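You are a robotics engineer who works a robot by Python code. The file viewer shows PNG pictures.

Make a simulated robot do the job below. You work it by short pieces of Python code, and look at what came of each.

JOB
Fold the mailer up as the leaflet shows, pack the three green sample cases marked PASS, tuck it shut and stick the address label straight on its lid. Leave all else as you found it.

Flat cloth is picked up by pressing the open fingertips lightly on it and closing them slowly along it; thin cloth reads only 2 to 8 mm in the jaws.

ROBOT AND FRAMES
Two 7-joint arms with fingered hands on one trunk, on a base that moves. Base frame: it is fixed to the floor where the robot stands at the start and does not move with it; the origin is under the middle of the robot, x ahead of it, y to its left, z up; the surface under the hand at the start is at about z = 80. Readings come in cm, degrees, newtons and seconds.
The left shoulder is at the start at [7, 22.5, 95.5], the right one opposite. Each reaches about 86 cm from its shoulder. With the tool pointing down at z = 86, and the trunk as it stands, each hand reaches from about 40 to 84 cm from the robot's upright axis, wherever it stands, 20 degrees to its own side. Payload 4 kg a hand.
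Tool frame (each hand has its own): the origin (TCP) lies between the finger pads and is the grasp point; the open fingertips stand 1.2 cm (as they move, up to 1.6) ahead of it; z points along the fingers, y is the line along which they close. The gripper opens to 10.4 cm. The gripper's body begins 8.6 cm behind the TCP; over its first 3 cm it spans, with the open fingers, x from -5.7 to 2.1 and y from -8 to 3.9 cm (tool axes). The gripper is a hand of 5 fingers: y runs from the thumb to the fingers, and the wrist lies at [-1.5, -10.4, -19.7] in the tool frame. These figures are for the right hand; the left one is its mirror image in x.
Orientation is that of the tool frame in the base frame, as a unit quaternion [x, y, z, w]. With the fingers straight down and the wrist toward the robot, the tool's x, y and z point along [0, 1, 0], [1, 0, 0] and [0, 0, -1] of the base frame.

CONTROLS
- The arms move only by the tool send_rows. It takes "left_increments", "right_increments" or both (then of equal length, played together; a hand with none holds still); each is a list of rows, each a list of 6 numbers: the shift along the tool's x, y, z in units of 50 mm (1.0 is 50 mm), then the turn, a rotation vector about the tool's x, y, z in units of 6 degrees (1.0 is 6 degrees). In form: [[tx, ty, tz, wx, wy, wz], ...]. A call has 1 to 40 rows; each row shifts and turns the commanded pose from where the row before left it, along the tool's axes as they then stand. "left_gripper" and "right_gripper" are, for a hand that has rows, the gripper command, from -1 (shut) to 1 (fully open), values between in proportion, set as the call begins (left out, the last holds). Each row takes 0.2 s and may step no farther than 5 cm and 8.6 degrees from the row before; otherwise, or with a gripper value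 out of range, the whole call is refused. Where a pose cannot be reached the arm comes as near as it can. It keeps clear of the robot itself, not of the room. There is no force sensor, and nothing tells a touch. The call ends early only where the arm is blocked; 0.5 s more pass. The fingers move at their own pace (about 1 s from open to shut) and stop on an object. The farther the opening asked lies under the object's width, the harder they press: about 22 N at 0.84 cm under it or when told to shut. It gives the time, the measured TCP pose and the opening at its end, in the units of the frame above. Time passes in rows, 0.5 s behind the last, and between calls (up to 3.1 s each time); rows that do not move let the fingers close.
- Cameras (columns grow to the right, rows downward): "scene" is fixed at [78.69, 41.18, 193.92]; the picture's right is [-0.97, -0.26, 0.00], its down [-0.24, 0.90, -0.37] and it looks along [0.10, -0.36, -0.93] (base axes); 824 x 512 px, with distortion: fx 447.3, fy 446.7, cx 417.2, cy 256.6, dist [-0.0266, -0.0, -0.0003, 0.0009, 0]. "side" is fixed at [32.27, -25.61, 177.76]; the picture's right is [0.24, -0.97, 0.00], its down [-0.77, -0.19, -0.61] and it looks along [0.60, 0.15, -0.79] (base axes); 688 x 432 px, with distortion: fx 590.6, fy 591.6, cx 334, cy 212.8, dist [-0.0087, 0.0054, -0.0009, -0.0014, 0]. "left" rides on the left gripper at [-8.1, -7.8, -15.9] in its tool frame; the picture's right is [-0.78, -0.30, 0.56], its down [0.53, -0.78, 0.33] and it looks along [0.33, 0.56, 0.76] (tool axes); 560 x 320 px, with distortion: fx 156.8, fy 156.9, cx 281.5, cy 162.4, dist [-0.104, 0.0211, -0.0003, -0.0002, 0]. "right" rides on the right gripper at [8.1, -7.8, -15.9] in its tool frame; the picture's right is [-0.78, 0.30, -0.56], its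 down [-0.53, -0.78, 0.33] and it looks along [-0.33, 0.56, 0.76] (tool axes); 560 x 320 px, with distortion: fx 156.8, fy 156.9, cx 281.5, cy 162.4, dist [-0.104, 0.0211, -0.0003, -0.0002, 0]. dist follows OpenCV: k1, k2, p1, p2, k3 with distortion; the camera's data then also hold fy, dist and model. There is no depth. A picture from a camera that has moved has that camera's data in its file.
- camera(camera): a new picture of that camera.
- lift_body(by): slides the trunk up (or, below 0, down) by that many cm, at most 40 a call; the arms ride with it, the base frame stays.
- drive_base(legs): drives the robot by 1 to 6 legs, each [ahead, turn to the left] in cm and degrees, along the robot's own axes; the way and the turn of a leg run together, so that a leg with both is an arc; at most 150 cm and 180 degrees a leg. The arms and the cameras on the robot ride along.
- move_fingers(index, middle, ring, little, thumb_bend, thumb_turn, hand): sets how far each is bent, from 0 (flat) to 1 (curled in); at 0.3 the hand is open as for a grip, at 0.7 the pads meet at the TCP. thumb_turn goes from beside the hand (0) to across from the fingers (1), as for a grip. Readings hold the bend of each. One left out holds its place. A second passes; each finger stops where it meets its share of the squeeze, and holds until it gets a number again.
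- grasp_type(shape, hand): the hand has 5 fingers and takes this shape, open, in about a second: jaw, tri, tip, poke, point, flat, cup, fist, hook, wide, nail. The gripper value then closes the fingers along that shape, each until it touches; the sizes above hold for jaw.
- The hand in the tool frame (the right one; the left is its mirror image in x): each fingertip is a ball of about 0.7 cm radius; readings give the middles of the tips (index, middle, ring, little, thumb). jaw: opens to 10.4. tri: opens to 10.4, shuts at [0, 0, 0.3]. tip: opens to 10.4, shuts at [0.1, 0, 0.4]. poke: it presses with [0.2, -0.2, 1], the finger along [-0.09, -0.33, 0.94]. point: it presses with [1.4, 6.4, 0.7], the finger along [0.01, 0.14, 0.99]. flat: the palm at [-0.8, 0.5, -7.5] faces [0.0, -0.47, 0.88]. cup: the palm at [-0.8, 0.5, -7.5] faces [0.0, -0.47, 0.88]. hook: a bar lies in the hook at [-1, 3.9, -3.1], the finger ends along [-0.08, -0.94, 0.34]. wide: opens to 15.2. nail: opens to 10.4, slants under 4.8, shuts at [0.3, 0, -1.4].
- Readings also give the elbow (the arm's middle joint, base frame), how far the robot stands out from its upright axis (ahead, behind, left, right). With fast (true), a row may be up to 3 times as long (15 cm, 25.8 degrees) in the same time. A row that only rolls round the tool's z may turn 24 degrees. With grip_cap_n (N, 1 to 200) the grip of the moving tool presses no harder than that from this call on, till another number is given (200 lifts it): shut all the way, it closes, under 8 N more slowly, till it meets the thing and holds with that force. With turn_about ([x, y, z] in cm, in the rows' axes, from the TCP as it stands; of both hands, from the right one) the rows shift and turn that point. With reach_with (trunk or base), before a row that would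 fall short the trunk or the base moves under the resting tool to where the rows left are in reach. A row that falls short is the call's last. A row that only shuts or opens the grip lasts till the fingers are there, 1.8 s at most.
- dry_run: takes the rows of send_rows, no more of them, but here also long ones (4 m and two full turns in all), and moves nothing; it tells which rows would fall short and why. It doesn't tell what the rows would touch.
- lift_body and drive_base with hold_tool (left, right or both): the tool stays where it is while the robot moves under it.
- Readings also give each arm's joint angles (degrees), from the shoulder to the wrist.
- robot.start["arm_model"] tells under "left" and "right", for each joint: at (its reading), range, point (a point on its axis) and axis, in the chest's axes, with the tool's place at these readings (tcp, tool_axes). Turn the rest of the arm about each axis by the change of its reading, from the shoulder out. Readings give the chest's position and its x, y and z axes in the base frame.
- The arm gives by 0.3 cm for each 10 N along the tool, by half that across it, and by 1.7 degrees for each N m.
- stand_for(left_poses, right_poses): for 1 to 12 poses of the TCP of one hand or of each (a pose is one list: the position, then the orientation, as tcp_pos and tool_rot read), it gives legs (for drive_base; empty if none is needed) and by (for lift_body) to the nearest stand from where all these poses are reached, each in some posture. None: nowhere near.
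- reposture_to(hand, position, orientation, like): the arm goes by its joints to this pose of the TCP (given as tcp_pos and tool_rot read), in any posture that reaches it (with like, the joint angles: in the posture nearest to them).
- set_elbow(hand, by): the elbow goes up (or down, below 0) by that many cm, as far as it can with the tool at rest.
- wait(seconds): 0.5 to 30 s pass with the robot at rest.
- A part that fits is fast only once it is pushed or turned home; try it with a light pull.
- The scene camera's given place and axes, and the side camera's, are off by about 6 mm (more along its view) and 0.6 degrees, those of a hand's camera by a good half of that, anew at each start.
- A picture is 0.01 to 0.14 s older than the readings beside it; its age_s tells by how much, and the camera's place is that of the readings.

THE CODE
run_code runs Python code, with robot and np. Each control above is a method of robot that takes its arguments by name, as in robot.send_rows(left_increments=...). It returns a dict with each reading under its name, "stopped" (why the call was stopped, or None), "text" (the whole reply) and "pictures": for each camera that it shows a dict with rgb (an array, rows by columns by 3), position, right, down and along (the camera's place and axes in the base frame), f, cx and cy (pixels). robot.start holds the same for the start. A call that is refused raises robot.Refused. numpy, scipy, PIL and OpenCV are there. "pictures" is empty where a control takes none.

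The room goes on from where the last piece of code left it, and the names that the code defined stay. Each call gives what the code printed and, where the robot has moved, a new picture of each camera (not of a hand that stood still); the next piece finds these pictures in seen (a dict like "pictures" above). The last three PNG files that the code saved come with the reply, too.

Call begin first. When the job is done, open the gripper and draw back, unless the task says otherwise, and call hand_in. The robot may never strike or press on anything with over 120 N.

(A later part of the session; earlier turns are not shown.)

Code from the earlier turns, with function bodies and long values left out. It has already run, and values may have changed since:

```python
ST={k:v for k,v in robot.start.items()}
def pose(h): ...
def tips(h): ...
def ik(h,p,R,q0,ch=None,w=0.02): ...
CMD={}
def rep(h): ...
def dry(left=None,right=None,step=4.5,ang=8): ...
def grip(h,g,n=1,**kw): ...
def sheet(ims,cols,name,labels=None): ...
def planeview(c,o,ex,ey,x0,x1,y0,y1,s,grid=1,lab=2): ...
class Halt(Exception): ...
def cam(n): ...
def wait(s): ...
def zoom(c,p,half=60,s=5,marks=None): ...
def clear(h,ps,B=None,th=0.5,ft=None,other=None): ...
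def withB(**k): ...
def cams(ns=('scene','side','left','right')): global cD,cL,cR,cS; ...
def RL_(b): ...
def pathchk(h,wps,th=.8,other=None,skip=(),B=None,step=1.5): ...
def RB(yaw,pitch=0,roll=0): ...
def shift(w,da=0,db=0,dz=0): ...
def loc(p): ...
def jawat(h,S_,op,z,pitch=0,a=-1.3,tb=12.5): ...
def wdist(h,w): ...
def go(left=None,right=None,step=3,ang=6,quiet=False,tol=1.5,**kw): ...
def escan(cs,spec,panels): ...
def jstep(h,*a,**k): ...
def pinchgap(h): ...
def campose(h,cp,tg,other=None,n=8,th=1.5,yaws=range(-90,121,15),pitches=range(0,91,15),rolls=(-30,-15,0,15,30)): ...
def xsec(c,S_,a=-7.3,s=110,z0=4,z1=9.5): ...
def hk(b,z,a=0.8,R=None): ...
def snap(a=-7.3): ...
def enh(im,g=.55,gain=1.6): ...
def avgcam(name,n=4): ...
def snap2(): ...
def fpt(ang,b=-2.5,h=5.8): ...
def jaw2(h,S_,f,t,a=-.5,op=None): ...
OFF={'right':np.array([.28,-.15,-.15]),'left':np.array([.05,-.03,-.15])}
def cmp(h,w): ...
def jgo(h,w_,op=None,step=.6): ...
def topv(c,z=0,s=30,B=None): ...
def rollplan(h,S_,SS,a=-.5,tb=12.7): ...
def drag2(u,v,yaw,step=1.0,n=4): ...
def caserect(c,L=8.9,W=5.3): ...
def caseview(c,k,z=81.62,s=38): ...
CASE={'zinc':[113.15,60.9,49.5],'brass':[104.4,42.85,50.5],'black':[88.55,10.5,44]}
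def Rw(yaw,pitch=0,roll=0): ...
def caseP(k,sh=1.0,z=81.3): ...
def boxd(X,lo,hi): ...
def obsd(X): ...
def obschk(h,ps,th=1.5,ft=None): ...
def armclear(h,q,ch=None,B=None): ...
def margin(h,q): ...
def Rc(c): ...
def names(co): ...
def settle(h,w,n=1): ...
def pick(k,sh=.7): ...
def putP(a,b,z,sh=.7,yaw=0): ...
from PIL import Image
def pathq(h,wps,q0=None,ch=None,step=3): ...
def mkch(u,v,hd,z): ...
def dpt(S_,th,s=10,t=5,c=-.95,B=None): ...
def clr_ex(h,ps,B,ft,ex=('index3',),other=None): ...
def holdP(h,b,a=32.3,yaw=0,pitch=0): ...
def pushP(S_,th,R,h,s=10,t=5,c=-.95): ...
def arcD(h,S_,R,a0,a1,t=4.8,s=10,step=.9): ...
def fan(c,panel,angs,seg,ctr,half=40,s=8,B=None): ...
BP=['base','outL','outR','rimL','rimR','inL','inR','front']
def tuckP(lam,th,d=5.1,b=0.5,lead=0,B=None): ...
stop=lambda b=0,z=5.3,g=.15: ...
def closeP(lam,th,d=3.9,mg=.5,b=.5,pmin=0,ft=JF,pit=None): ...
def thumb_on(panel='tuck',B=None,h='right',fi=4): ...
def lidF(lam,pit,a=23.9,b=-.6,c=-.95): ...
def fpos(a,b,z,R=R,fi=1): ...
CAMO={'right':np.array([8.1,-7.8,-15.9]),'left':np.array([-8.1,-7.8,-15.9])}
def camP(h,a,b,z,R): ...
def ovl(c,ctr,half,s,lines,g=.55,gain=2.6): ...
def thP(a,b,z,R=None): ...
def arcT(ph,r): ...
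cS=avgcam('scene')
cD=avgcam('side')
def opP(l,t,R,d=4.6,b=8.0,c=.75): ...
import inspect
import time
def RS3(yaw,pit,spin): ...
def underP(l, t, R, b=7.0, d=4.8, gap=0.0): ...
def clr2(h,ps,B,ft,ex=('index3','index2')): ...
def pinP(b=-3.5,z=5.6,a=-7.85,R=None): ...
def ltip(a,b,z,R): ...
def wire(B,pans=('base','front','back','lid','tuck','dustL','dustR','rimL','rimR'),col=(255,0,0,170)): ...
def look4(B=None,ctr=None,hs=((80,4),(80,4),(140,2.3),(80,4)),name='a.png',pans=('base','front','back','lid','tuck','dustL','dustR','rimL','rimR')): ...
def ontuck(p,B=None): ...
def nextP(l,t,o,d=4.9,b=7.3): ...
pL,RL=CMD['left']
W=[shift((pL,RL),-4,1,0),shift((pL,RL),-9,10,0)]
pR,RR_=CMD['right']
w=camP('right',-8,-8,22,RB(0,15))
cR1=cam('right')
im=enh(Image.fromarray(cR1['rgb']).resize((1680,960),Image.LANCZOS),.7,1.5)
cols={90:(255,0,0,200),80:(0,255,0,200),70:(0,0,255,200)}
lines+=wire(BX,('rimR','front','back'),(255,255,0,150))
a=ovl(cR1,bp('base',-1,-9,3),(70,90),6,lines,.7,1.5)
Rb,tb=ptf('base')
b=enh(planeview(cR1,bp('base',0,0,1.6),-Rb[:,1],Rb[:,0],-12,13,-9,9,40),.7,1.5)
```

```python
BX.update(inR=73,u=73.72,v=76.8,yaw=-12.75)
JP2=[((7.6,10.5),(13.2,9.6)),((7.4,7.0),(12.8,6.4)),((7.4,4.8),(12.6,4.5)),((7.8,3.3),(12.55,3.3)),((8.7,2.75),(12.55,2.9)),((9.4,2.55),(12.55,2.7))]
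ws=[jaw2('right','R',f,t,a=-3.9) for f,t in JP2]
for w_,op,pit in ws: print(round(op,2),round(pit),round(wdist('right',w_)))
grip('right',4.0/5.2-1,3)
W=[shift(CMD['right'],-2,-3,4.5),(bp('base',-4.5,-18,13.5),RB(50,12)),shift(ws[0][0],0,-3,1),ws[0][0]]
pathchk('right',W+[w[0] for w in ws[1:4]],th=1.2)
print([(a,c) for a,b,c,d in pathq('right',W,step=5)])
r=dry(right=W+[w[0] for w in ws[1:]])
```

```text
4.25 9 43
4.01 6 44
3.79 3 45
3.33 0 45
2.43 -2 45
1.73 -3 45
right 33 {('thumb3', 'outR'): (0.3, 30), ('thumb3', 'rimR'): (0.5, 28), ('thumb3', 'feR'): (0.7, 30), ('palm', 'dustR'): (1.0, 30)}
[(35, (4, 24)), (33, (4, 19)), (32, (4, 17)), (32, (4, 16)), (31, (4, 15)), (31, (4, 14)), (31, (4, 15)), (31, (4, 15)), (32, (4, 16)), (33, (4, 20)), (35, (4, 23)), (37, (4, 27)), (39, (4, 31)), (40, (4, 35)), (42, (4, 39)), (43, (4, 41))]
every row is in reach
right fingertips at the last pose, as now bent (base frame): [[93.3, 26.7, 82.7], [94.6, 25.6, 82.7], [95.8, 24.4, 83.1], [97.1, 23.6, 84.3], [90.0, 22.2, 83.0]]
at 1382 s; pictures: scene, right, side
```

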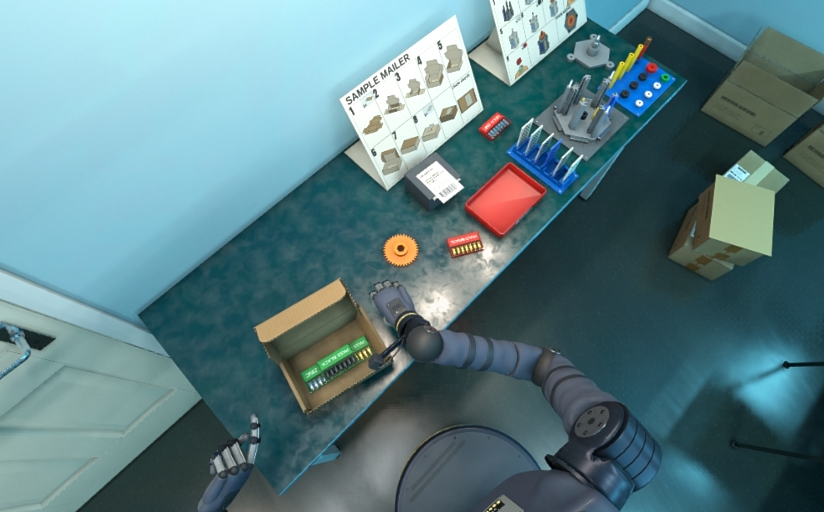

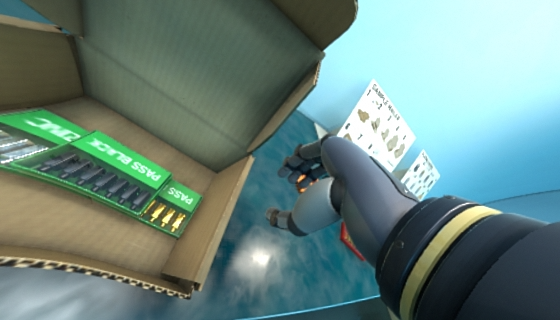

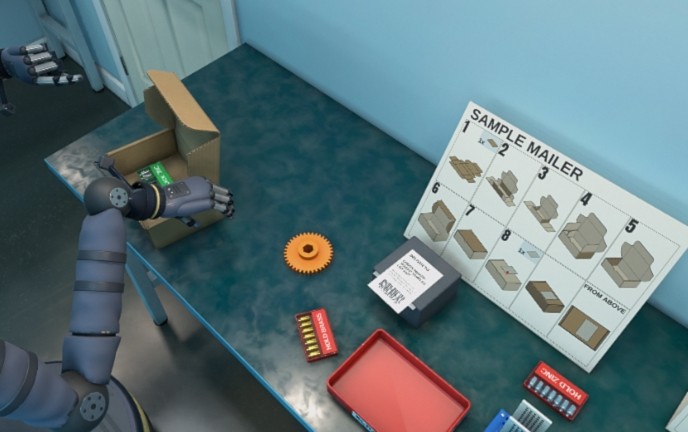

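```python
OFF['right']=np.array([.1,-.1,-.1])
go(right=W,step=3)
for i in (1,2): jgo('right',ws[i][0],step=.8)
print(ST['left_joint angles'])
for R_,nm in [(RB(-70,20),'a'),(RB(-50,15),'b'),(RB(-80,30,-15),'c'),(RB(-60,30),'d')]:
    w=camP('left',-7,10,21,R_); 
    for q0 in (np.array(ST['left_joint angles']),np.array([62.4,47.2,-58.4,61.5,122.7,-97.5,-77.4])):
        q,e=ik('left',w[0],w[1],q0); print(nm,loc(w[0]).round(1),q.round(),round(e,2),clear('left',w,th=2,other=pose('right')))
CS=cams(); look4(ctr=bp('base',-2,-8,5),hs=((50,6),(50,6),(140,2.3),(100,3)),pans=('base','front','rimR','inR','dustR'))
```

```text
right at [67.52 67.34 90.71] err [-0.09 -0.13  0.06] rot [0.06 0.22 0.3 ] open 3.98
err [ 0.12 -0.04 -0.04] rot [ 0.2 -0.3  0.3] idx [-4.31 -7.5   6.86] mid [-2.68 -7.29  6.86] thb [ -3.73 -12.9    6.37]
err [ 0.04 -0.21 -0.02] rot [0.2 0.1 0.3] idx [-4.35 -7.57  4.69] mid [-2.72 -7.37  4.67] thb [ -3.77 -12.99   4.49]
[57.4, 72.1, -87.1, 100.2, 36.4, 43.7, -38.4]
a [5.  0.8 8.7] [ 68.  24. -82.  65. -56.  45. 113.] 0.0 {('middle2', 'lid'): 1.7, ('ring3', 'lid'): 1.7, ('ring2', 'lid'): 0.5, ('little3', 'lid'): 0.6, ('palm', 'lid'): 0.3, ('ring1', 'lid'): 0.5, ('little2', 'lid'): -0.4, ('little1', 'lid'): -0.4, ('middle1', 'lid'): 1.7, ('palm', 'dustL'): -0.6, ('wrist', 'dustL'): -1.7}
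a [5.  0.8 8.7] [ 53.  17. -50.  65.  94. -61. -60.] 0.0 {('middle2', 'lid'): 1.7, ('ring3', 'lid'): 1.7, ('ring2', 'lid'): 0.5, ('little3', 'lid'): 0.6, ('palm', 'lid'): 0.3, ('ring1', 'lid'): 0.5, ('little2', 'lid'): -0.4, ('little1', 'lid'): -0.4, ('middle1', 'lid'): 1.7, ('palm', 'dustL'): -0.6, ('wrist', 'dustL'): -1.7}
b [6.7 6.3 7.7] [ 52.  24. -53.  74.  79. -50. -36.] 0.0 {('thumb3', 'lid'): 0.9, ('index2', 'lid'): -0.8, ('middle2', 'lid'): -0.7, ('ring2', 'lid'): -0.9, ('ring3', 'lid'): 0.6, ('little3', 'lid'): -0.5, ('little1', 'lid'): -1.0, ('middle3', 'lid'): 1.1, ('palm', 'lid'): -0.7, ('ring1', 'lid'): -0.9, ('little2', 'lid'): -0.8, ('index3', 'lid'): -0.5, ('index1', 'lid'): 0.0, ('middle1', 'lid'): -0.7, ('thumb1', 'dustL'): -0.6, ('middle2', 'dustL'): 1.8, ('ring2', 'dustL'): 0.4, ('ring3', 'dustL'): -0.2, ('little3', 'dustL'): -0.6, ('middle3', 'dustL'): 1.1, ('thumb2', 'dustL'): 1.5, ('palm', 'dustL'): -1.6, ('wrist', 'dustL'): 1.4, ('ring1', 'dustL'): 1.5, ('little2', 'dustL'): -0.0, ('little1', 'dustL'): -0.2}
b [6.7 6.3 7.7] [ 52.  24. -53.  74.  79. -50. -36.] 0.0 {('thumb3', 'lid'): 0.9, ('index2', 'lid'): -0.8, ('middle2', 'lid'): -0.7, ('ring2', 'lid'): -0.9, ('ring3', 'lid'): 0.6, ('little3', 'lid'): -0.5, ('little1', 'lid'): -1.0, ('middle3', 'lid'): 1.1, ('palm', 'lid'): -0.7, ('ring1', 'lid'): -0.9, ('little2', 'lid'): -0.8, ('index3', 'lid'): -0.5, ('index1', 'lid'): 0.0, ('middle1', 'lid'): -0.7, ('thumb1', 'dustL'): -0.6, ('middle2', 'dustL'): 1.8, ('ring2', 'dustL'): 0.4, ('ring3', 'dustL'): -0.2, ('little3', 'dustL'): -0.6, ('middle3', 'dustL'): 1.1, ('thumb2', 'dustL'): 1.5, ('palm', 'dustL'): -1.6, ('wrist', 'dustL'): 1.4, ('ring1', 'dustL'): 1.5, ('little2', 'dustL'): -0.0, ('little1', 'dustL'): -0.2}
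c [-0.7 -4.6  9.8] [ 66.  17. -81.  55. -39.  64. 101.] 0.0 {('wrist', 'dustL'): -1.8, ('thumb3', 'hand'): -0.5, ('index2', 'hand'): -2.4, ('middle2', 'hand'): 0.7, ('thumb2', 'hand'): 0.9, ('index3', 'hand'): -2.6, ('index1', 'hand'): 0.0, ('middle1', 'hand'): 0.7}
c [-0.7 -4.6  9.8] [ 53.  10. -49.  55. 110. -77. -70.] 0.0 {('wrist', 'dustL'): -1.8, ('thumb3', 'hand'): -0.5, ('index2', 'hand'): -2.4, ('middle2', 'hand'): 0.7, ('thumb2', 'hand'): 0.9, ('index3', 'hand'): -2.6, ('index1', 'hand'): 0.0, ('middle1', 'hand'): 0.7}
d [ 7.4  1.3 11.1] [ 47.  17. -41.  69.  92. -53. -58.] 0.0 {('index2', 'lid'): 0.6, ('middle2', 'lid'): 0.2, ('ring2', 'lid'): -0.7, ('ring3', 'lid'): 0.7, ('little3', 'lid'): -0.3, ('little1', 'lid'): -0.9, ('middle3', 'lid'): 1.4, ('palm', 'lid'): -0.1, ('ring1', 'lid'): -0.7, ('little2', 'lid'): -0.8, ('index3', 'lid'): -0.2, ('index1', 'lid'): 1.8, ('middle1', 'lid'): 0.2, ('palm', 'tuck'): 0.7, ('ring1', 'tuck'): 1.3, ('little1', 'tuck'): 0.7, ('palm', 'dustL'): -1.7, ('wrist', 'dustL'): -0.5, ('thumb1', 'dustL'): 1.6}
d [ 7.4  1.3 11.1] [ 47.  17. -41.  69.  92. -53. -58.] 0.0 {('index2', 'lid'): 0.6, ('middle2', 'lid'): 0.2, ('ring2', 'lid'): -0.7, ('ring3', 'lid'): 0.7, ('little3', 'lid'): -0.3, ('little1', 'lid'): -0.9, ('middle3', 'lid'): 1.4, ('palm', 'lid'): -0.1, ('ring1', 'lid'): -0.7, ('little2', 'lid'): -0.8, ('index3', 'lid'): -0.2, ('index1', 'lid'): 1.8, ('middle1', 'lid'): 0.2, ('palm', 'tuck'): 0.7, ('ring1', 'tuck'): 1.3, ('little1', 'tuck'): 0.7, ('palm', 'dustL'): -1.7, ('wrist', 'dustL'): -0.5, ('thumb1', 'dustL'): 1.6}
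at 1389 s; pictures: scene, right, side, a.png
```

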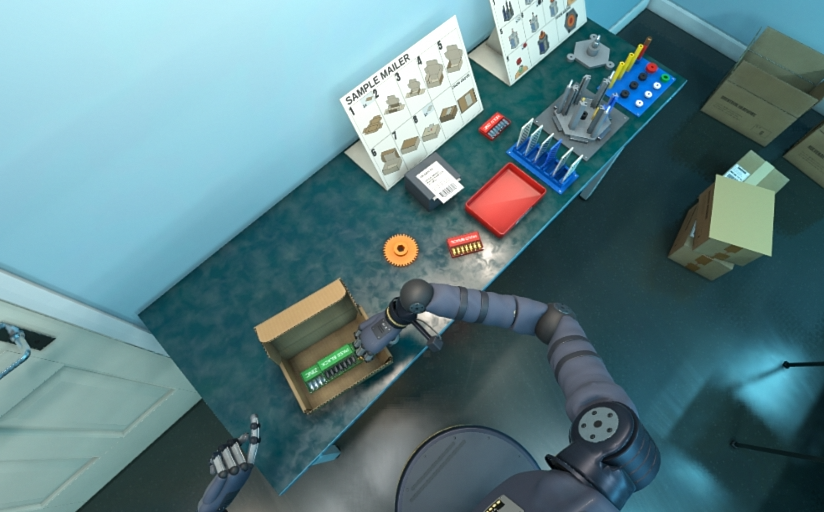

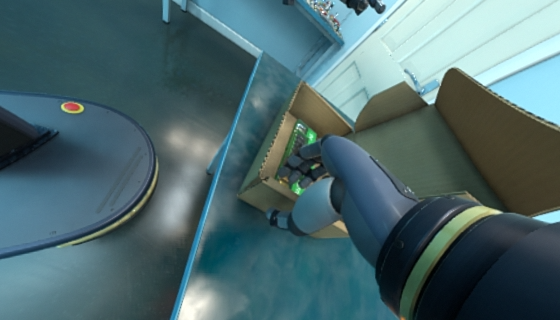

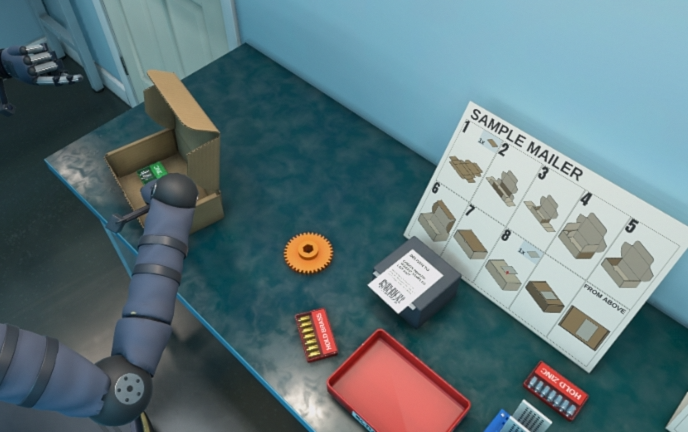

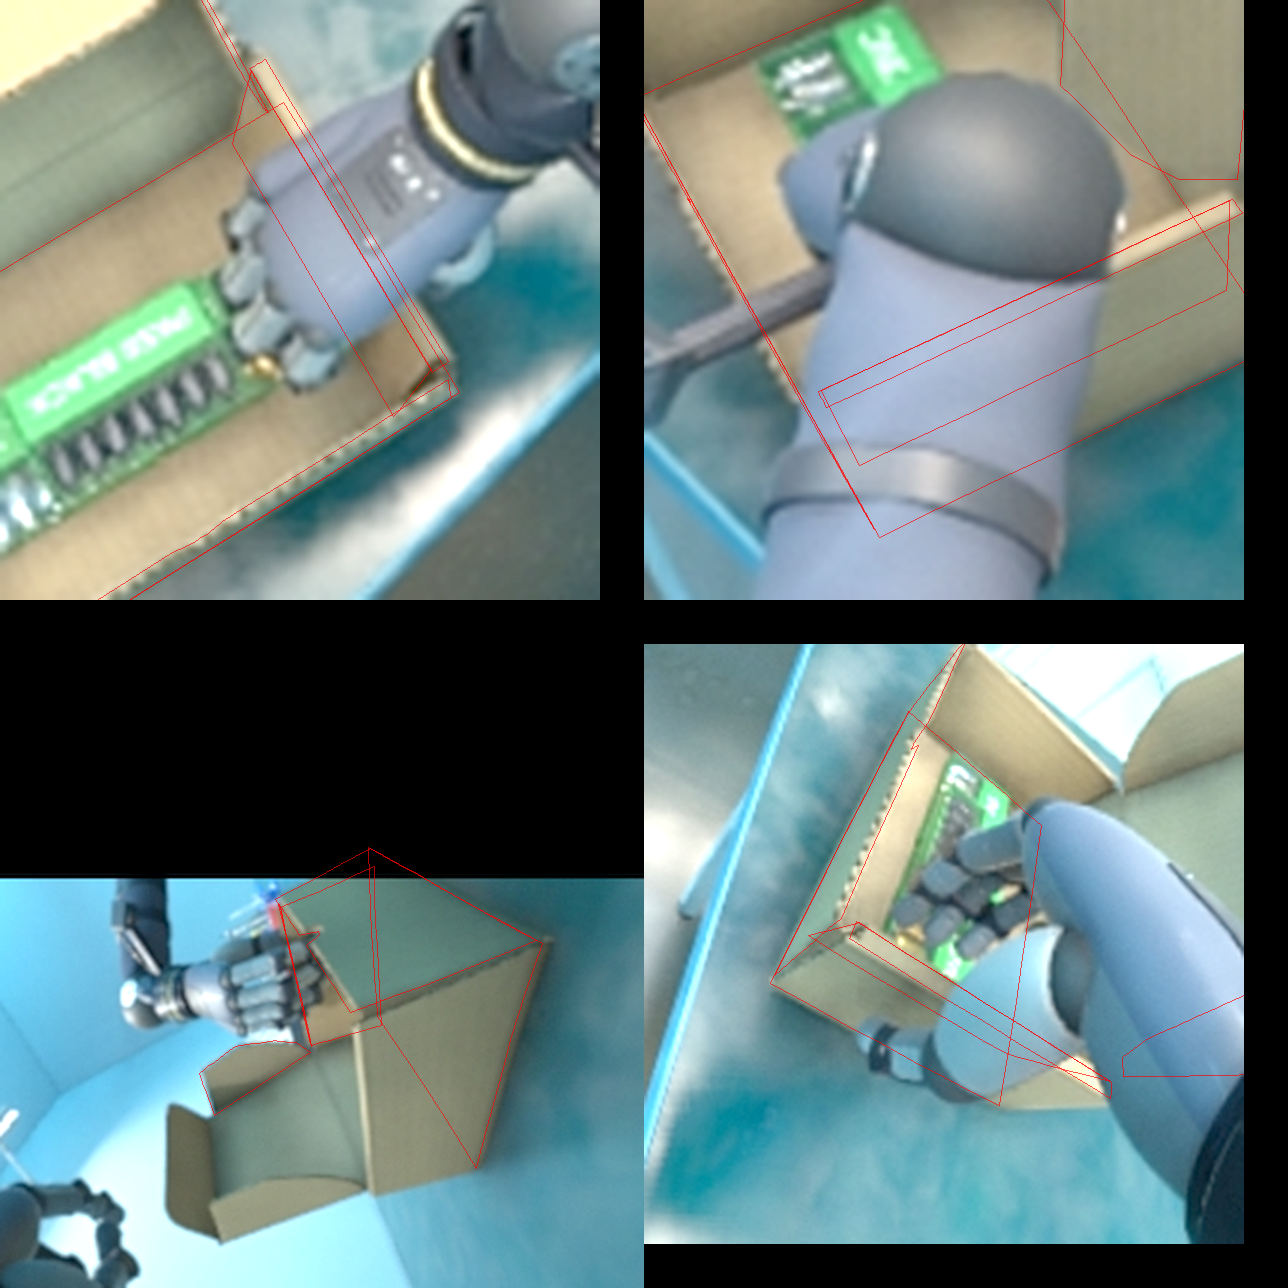

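```python
OFF['right']=np.array([.03,.1,-.05])
ims=[]; zq=bp('base',-5,-10.5,4)
for i in (3,4,5):
    jgo('right',ws[i][0],op=ws[i][1],step=.4); print(pinchgap('right'))
    ims.append(enh(zoom(avgcam('scene',2),zq,30,10),.7,1.3)); ims.append(enh(zoom(avgcam('right',2),bp('base',-6,-11,5),37,8),.7,1.3))
sheet(ims[0::2]+ims[1::2],3,'a.png')
```

```text
err [-0.02  0.07 -0.09] rot [-0.   0.2  0.2] idx [-4.55 -7.76  3.12] mid [-2.85 -7.65  3.01] thb [ -3.88 -12.83   3.25]
5.12
err [-0.04  0.2  -0.04] rot [ 0.1 -0.3  0.3] idx [-4.67 -8.54  2.63] mid [-2.87 -8.54  2.58] thb [ -3.95 -12.27   2.86]
3.74
err [-0.02  0.26  0.05] rot [ 0.3 -0.1  0.2] idx [-4.58 -9.47  2.54] mid [-2.92 -9.34  2.65] thb [ -4.08 -11.55   2.89]
2.16
at 1392 s; pictures: scene, right, side, a.png
```

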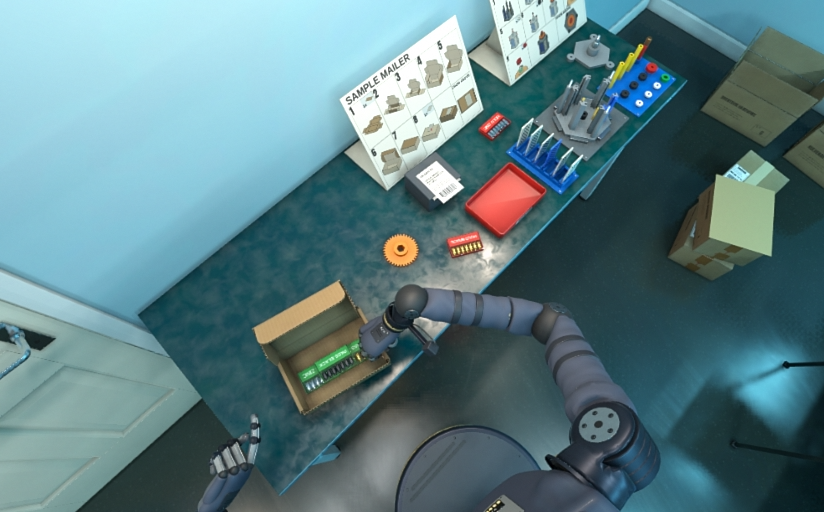

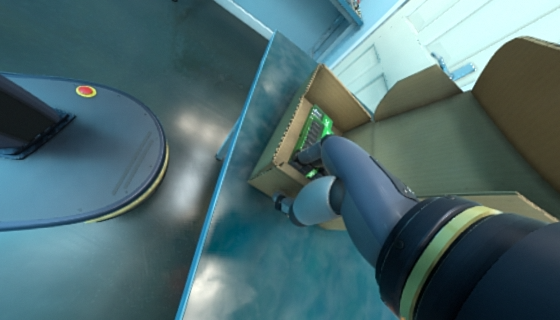

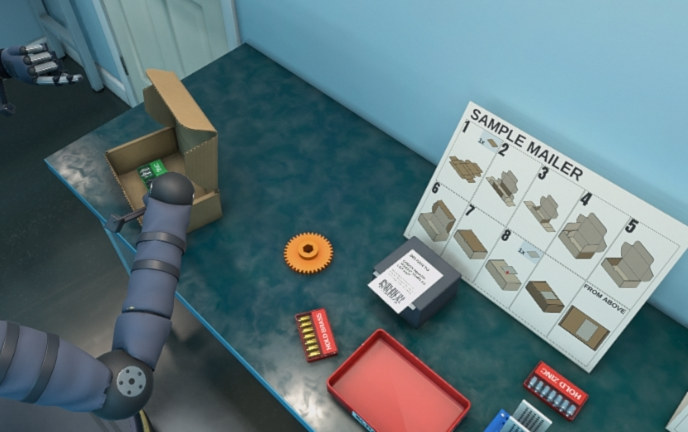

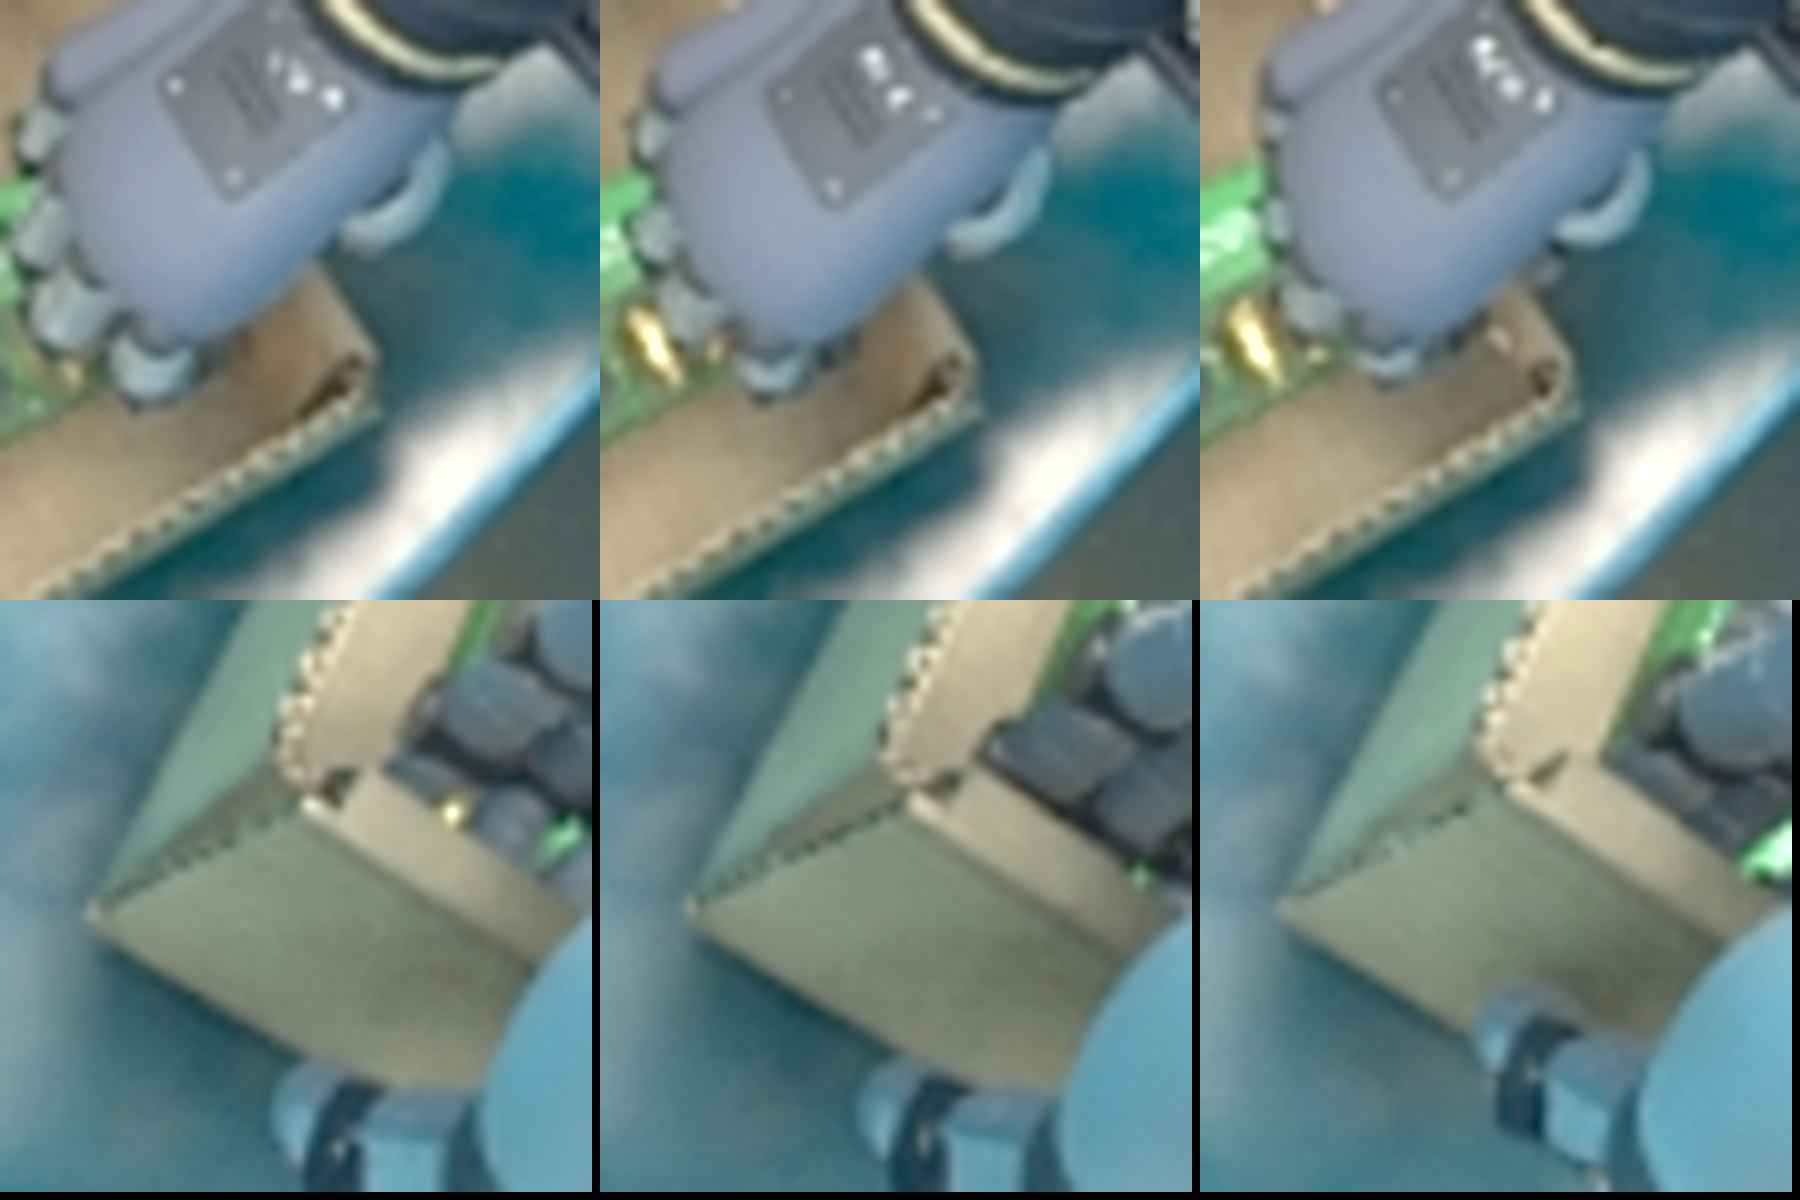

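```python
grip('right',-1,4); print(pinchgap('right'),[loc(x).round(2).tolist() for x in tips('right')]); rep('right')
ims=[enh(zoom(avgcam('right',2),bp('base',-6,-11,5),37,8),.7,1.3)]
for i in range(2):
    go(right=[shift(CMD['right'],0,0,-.2)],step=.1); print(pinchgap('right'),[loc(x).round(2).tolist() for x in tips('right')[[0,1,4]]])
    ims.append(enh(zoom(avgcam('right',2),bp('base',-6,-11,5),37,8),.7,1.3))
sheet(ims,3,'a.png')
CS=cams(); edgefit([cS,cD],['u','v','yaw'],BP); BX['inR']=90
look4(ctr=bp('base',0,0,6),hs=((70,4.5),(70,4.5),(140,2.3),(140,2.3)),name='b.png')
```

```text
1.79 [[-4.62, -9.53, 2.55], [-2.84, -9.52, 2.65], [-1.29, -9.43, 2.92], [0.35, -9.6, 4.2], [-4.12, -11.31, 2.87]]
right at [67.51 67.28 83.28] err [-0.02  0.21  0.11] rot [ 0.27 -0.15  0.3 ] open 1.06
right at [67.51 67.28 83.25] err [-0.02  0.21  0.28] rot [ 0.39 -0.13  0.3 ] open 1.08
1.82 [[-4.65, -9.47, 2.58], [-2.84, -9.52, 2.62], [-4.12, -11.31, 2.84]]
right at [67.49 67.28 83.23] err [-0.03  0.21  0.46] rot [ 0.31 -0.37  0.3 ] open 1.07
1.81 [[-4.58, -9.49, 2.59], [-2.86, -9.52, 2.61], [-4.13, -11.31, 2.82]]
{'u': 73.74, 'v': 77.53, 'yaw': -14.9} n [200, 211] med 0.63
at 1395 s; pictures: scene, right, side, a.png, b.png
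```

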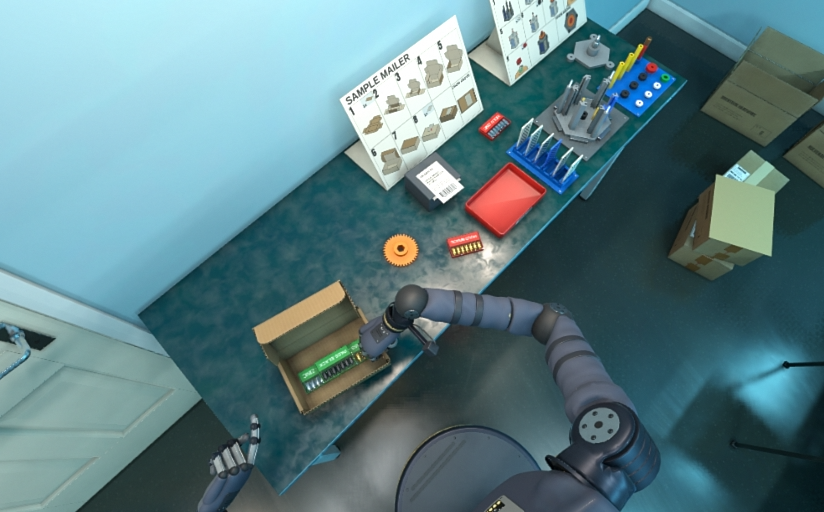

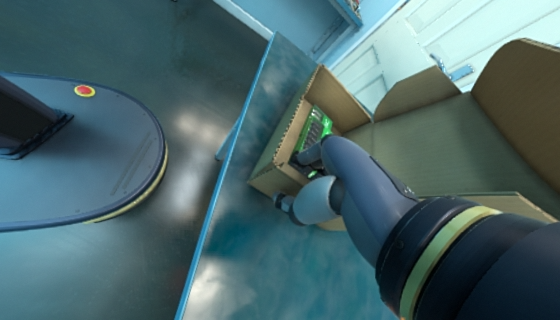

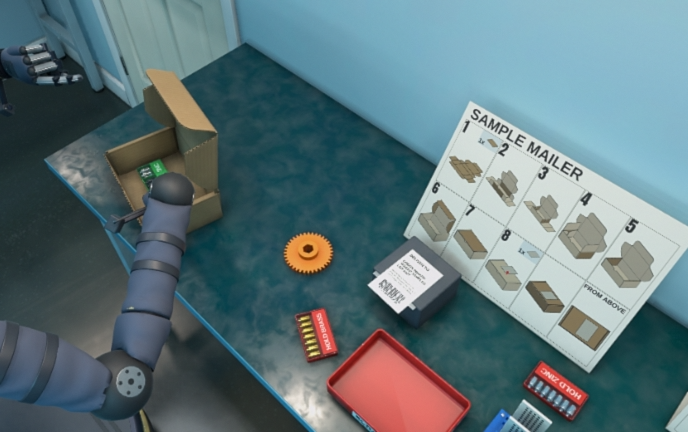

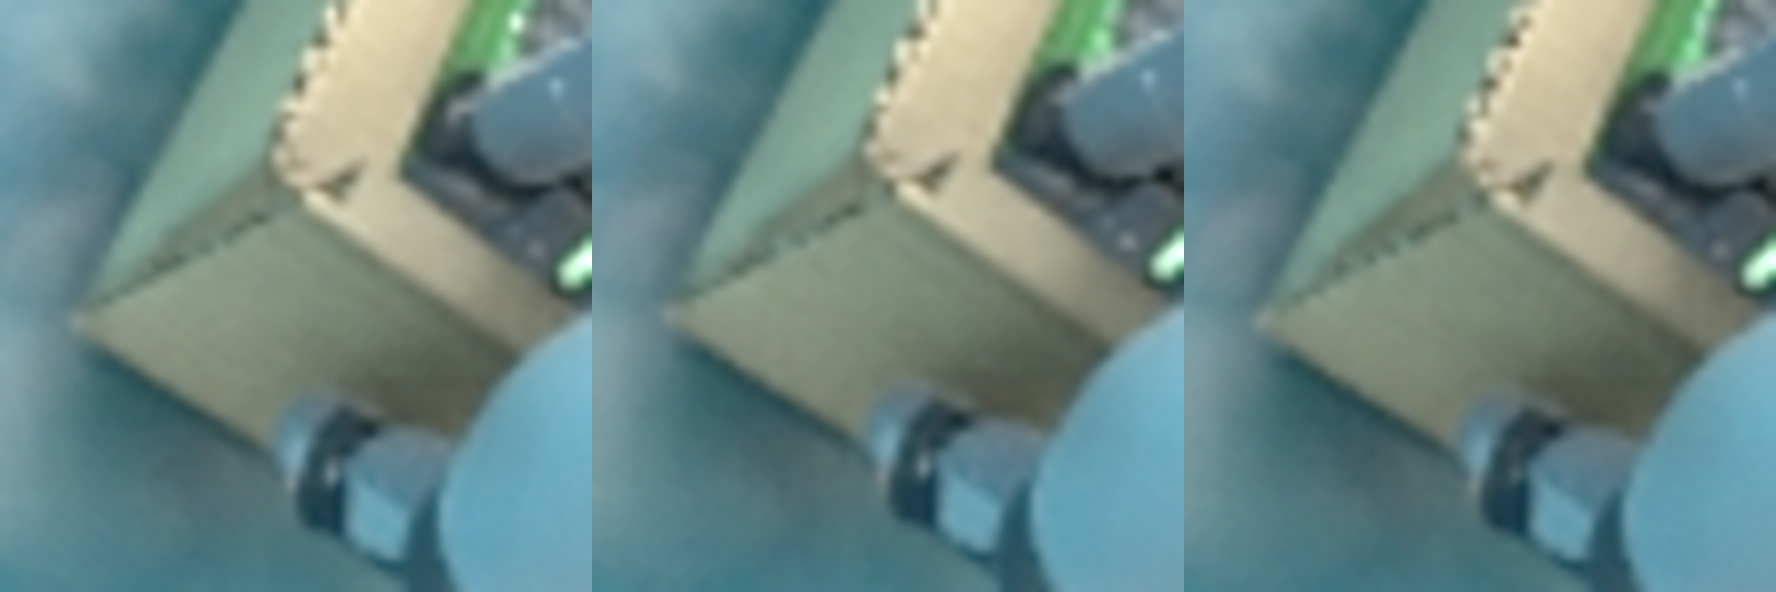

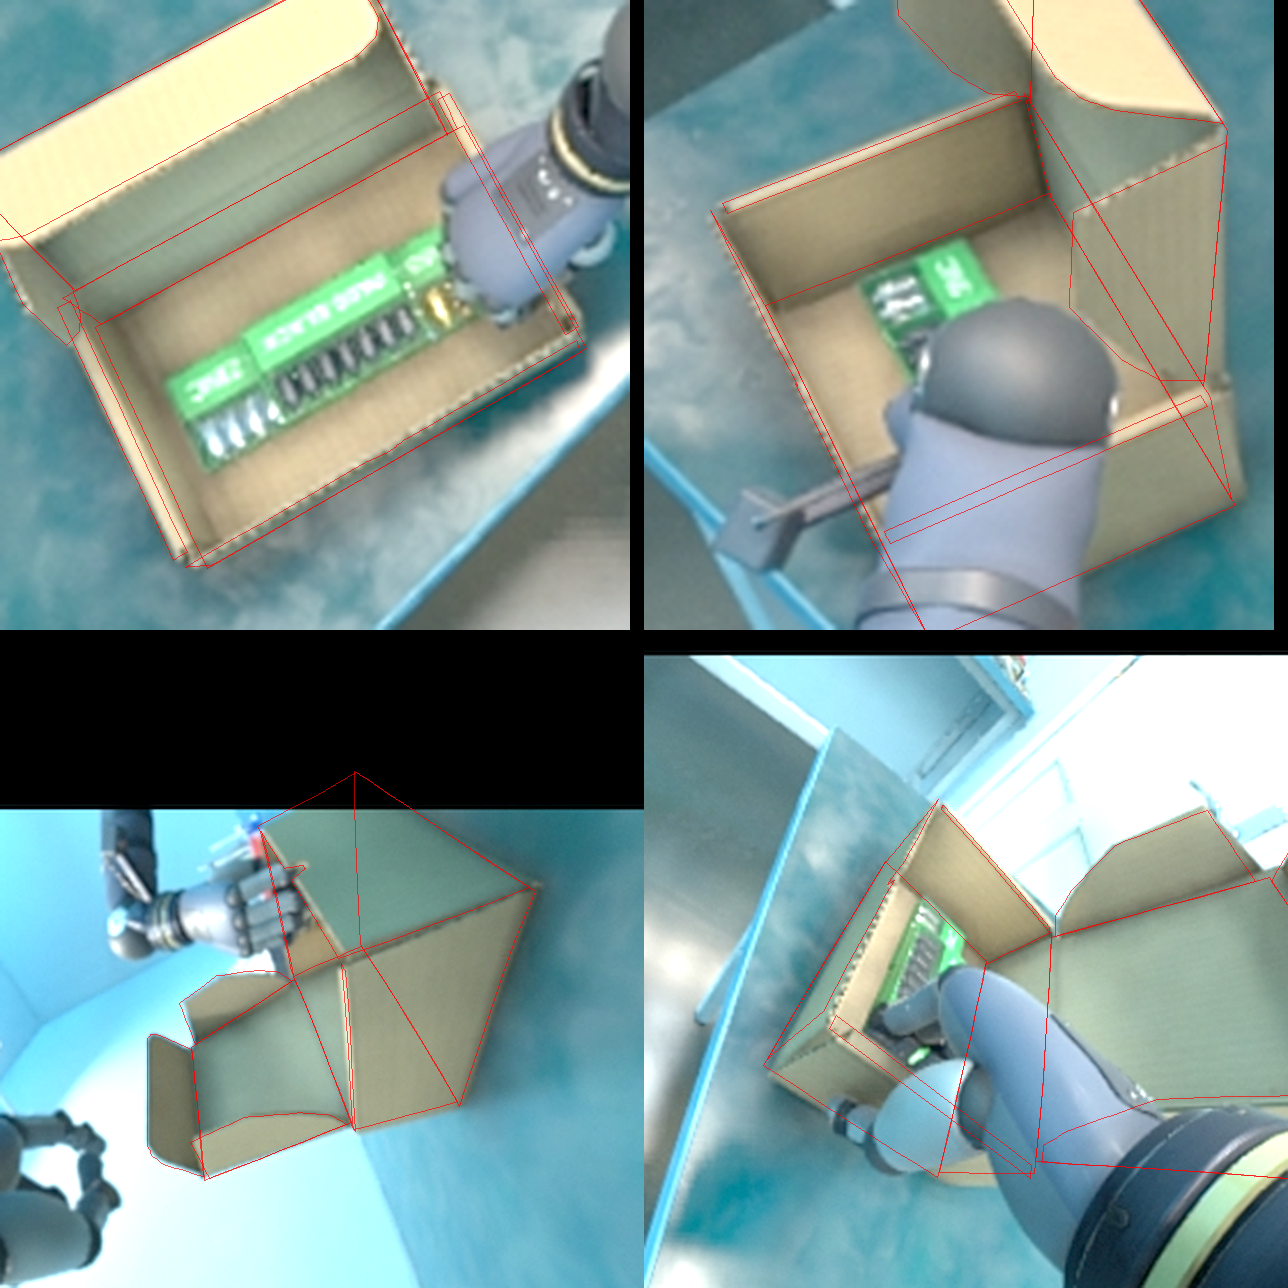

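```python
t0=time.time()
for i in range(4): wait(30)
print(time.time()-t0); rep('right'); print(pinchgap('right'))
ims=[enh(zoom(avgcam('right',2),bp('base',-6,-11,5),37,8),.7,1.3)]
for op in (1.4,2.2,3.4):
    grip('right',op/5.2-1,3)
    print(op,pinchgap('right'),[loc(x).round(2).tolist() for x in tips('right')[[0,1,4]]])
    if op>2: ims.append(enh(zoom(avgcam('right',2),bp('base',-6,-11,5),37,8),.7,1.3))
sheet(ims,3,'a.png')
```

```text
135.60485458374023
right at [67.49 67.09 83.01] err [-0.04  0.02  0.24] rot [ 0.29 -0.26  0.3 ] open 0.98
1.86
1.4 2.22 [[-4.17, -10.36, 1.91], [-2.49, -10.36, 1.97], [-3.47, -12.57, 2.26]]
2.2 3.78 [[-4.11, -9.75, 1.81], [-2.25, -9.77, 1.9], [-3.38, -13.54, 2.19]]
3.4 4.95 [[-4.1, -9.23, 1.96], [-2.41, -9.23, 1.92], [-3.25, -14.18, 2.18]]
at 1519 s; pictures: scene, right, side, a.png
```

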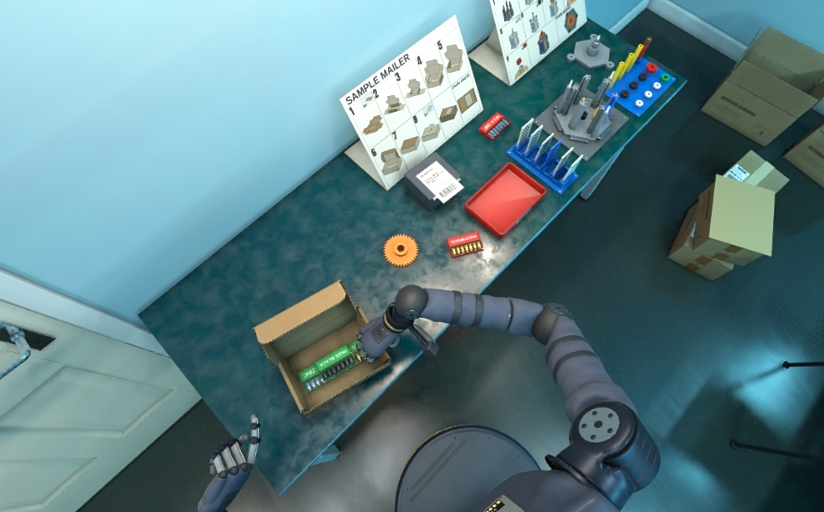

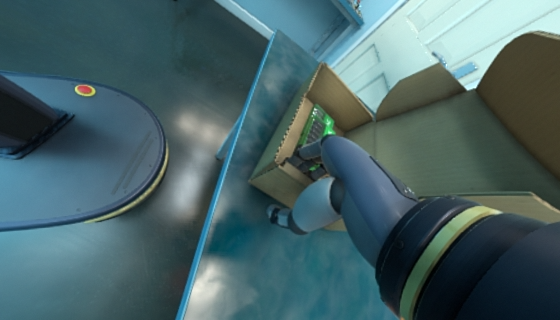

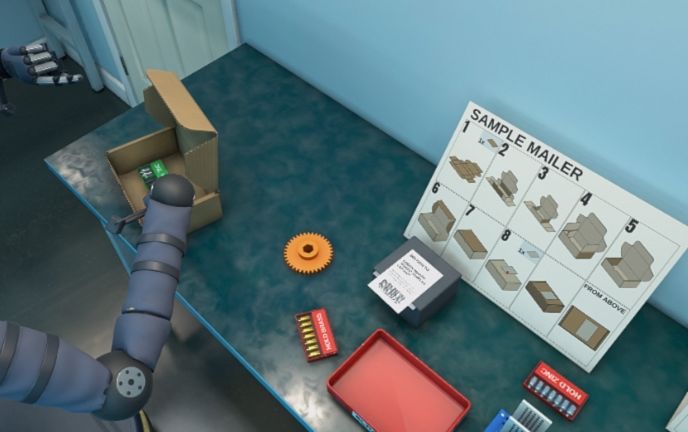

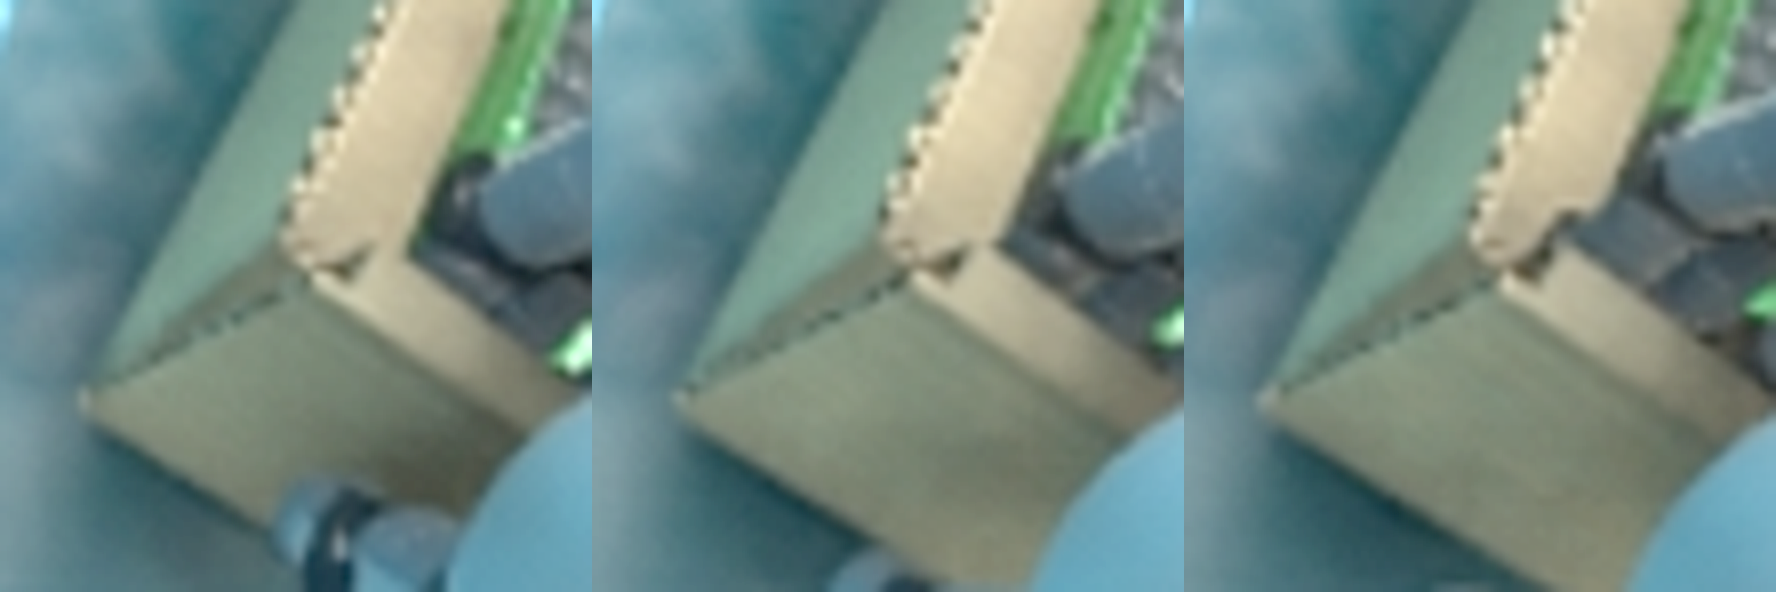

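```python
def safe(h,W,lim=.6,skip=(),**k):
    w=pathchk(h,W,th=1.2,skip=skip,**k)
    if w and min(v[0] for v in w.values())<lim: raise Halt('path')
go(right=[shift(CMD['right'],0,.3,3),shift(CMD['right'],0,.6,9)],step=1.2,quiet=True)
CS=cams(); edgefit([cS,cD],['u','v','yaw'],BP)
wC=camP('right',-9.5,-9,21,RB(0,15))
W=[shift(CMD['right'],-.5,-6,2),(bp('base',-3,-19,12),RB(40,12)),shift(wC,-1,-1.5,2),wC]
safe('right',W)
go(right=W,step=3)
cR1=avgcam('right',3)
ovl(cR1,bp('base',-1,-9,3),(90,100),5,[],.7,1.4).save('a.png')
```

```text
{'u': 73.75, 'v': 77.32, 'yaw': -12.46} n [240, 173] med 0.6
right 27 {}
right at [71.96 60.2  87.9 ] err [-0.2   0.04 -0.06] rot [-0.1  -0.01  0.04] open 3.48
at 1525 s; pictures: scene, right, side, a.png
```

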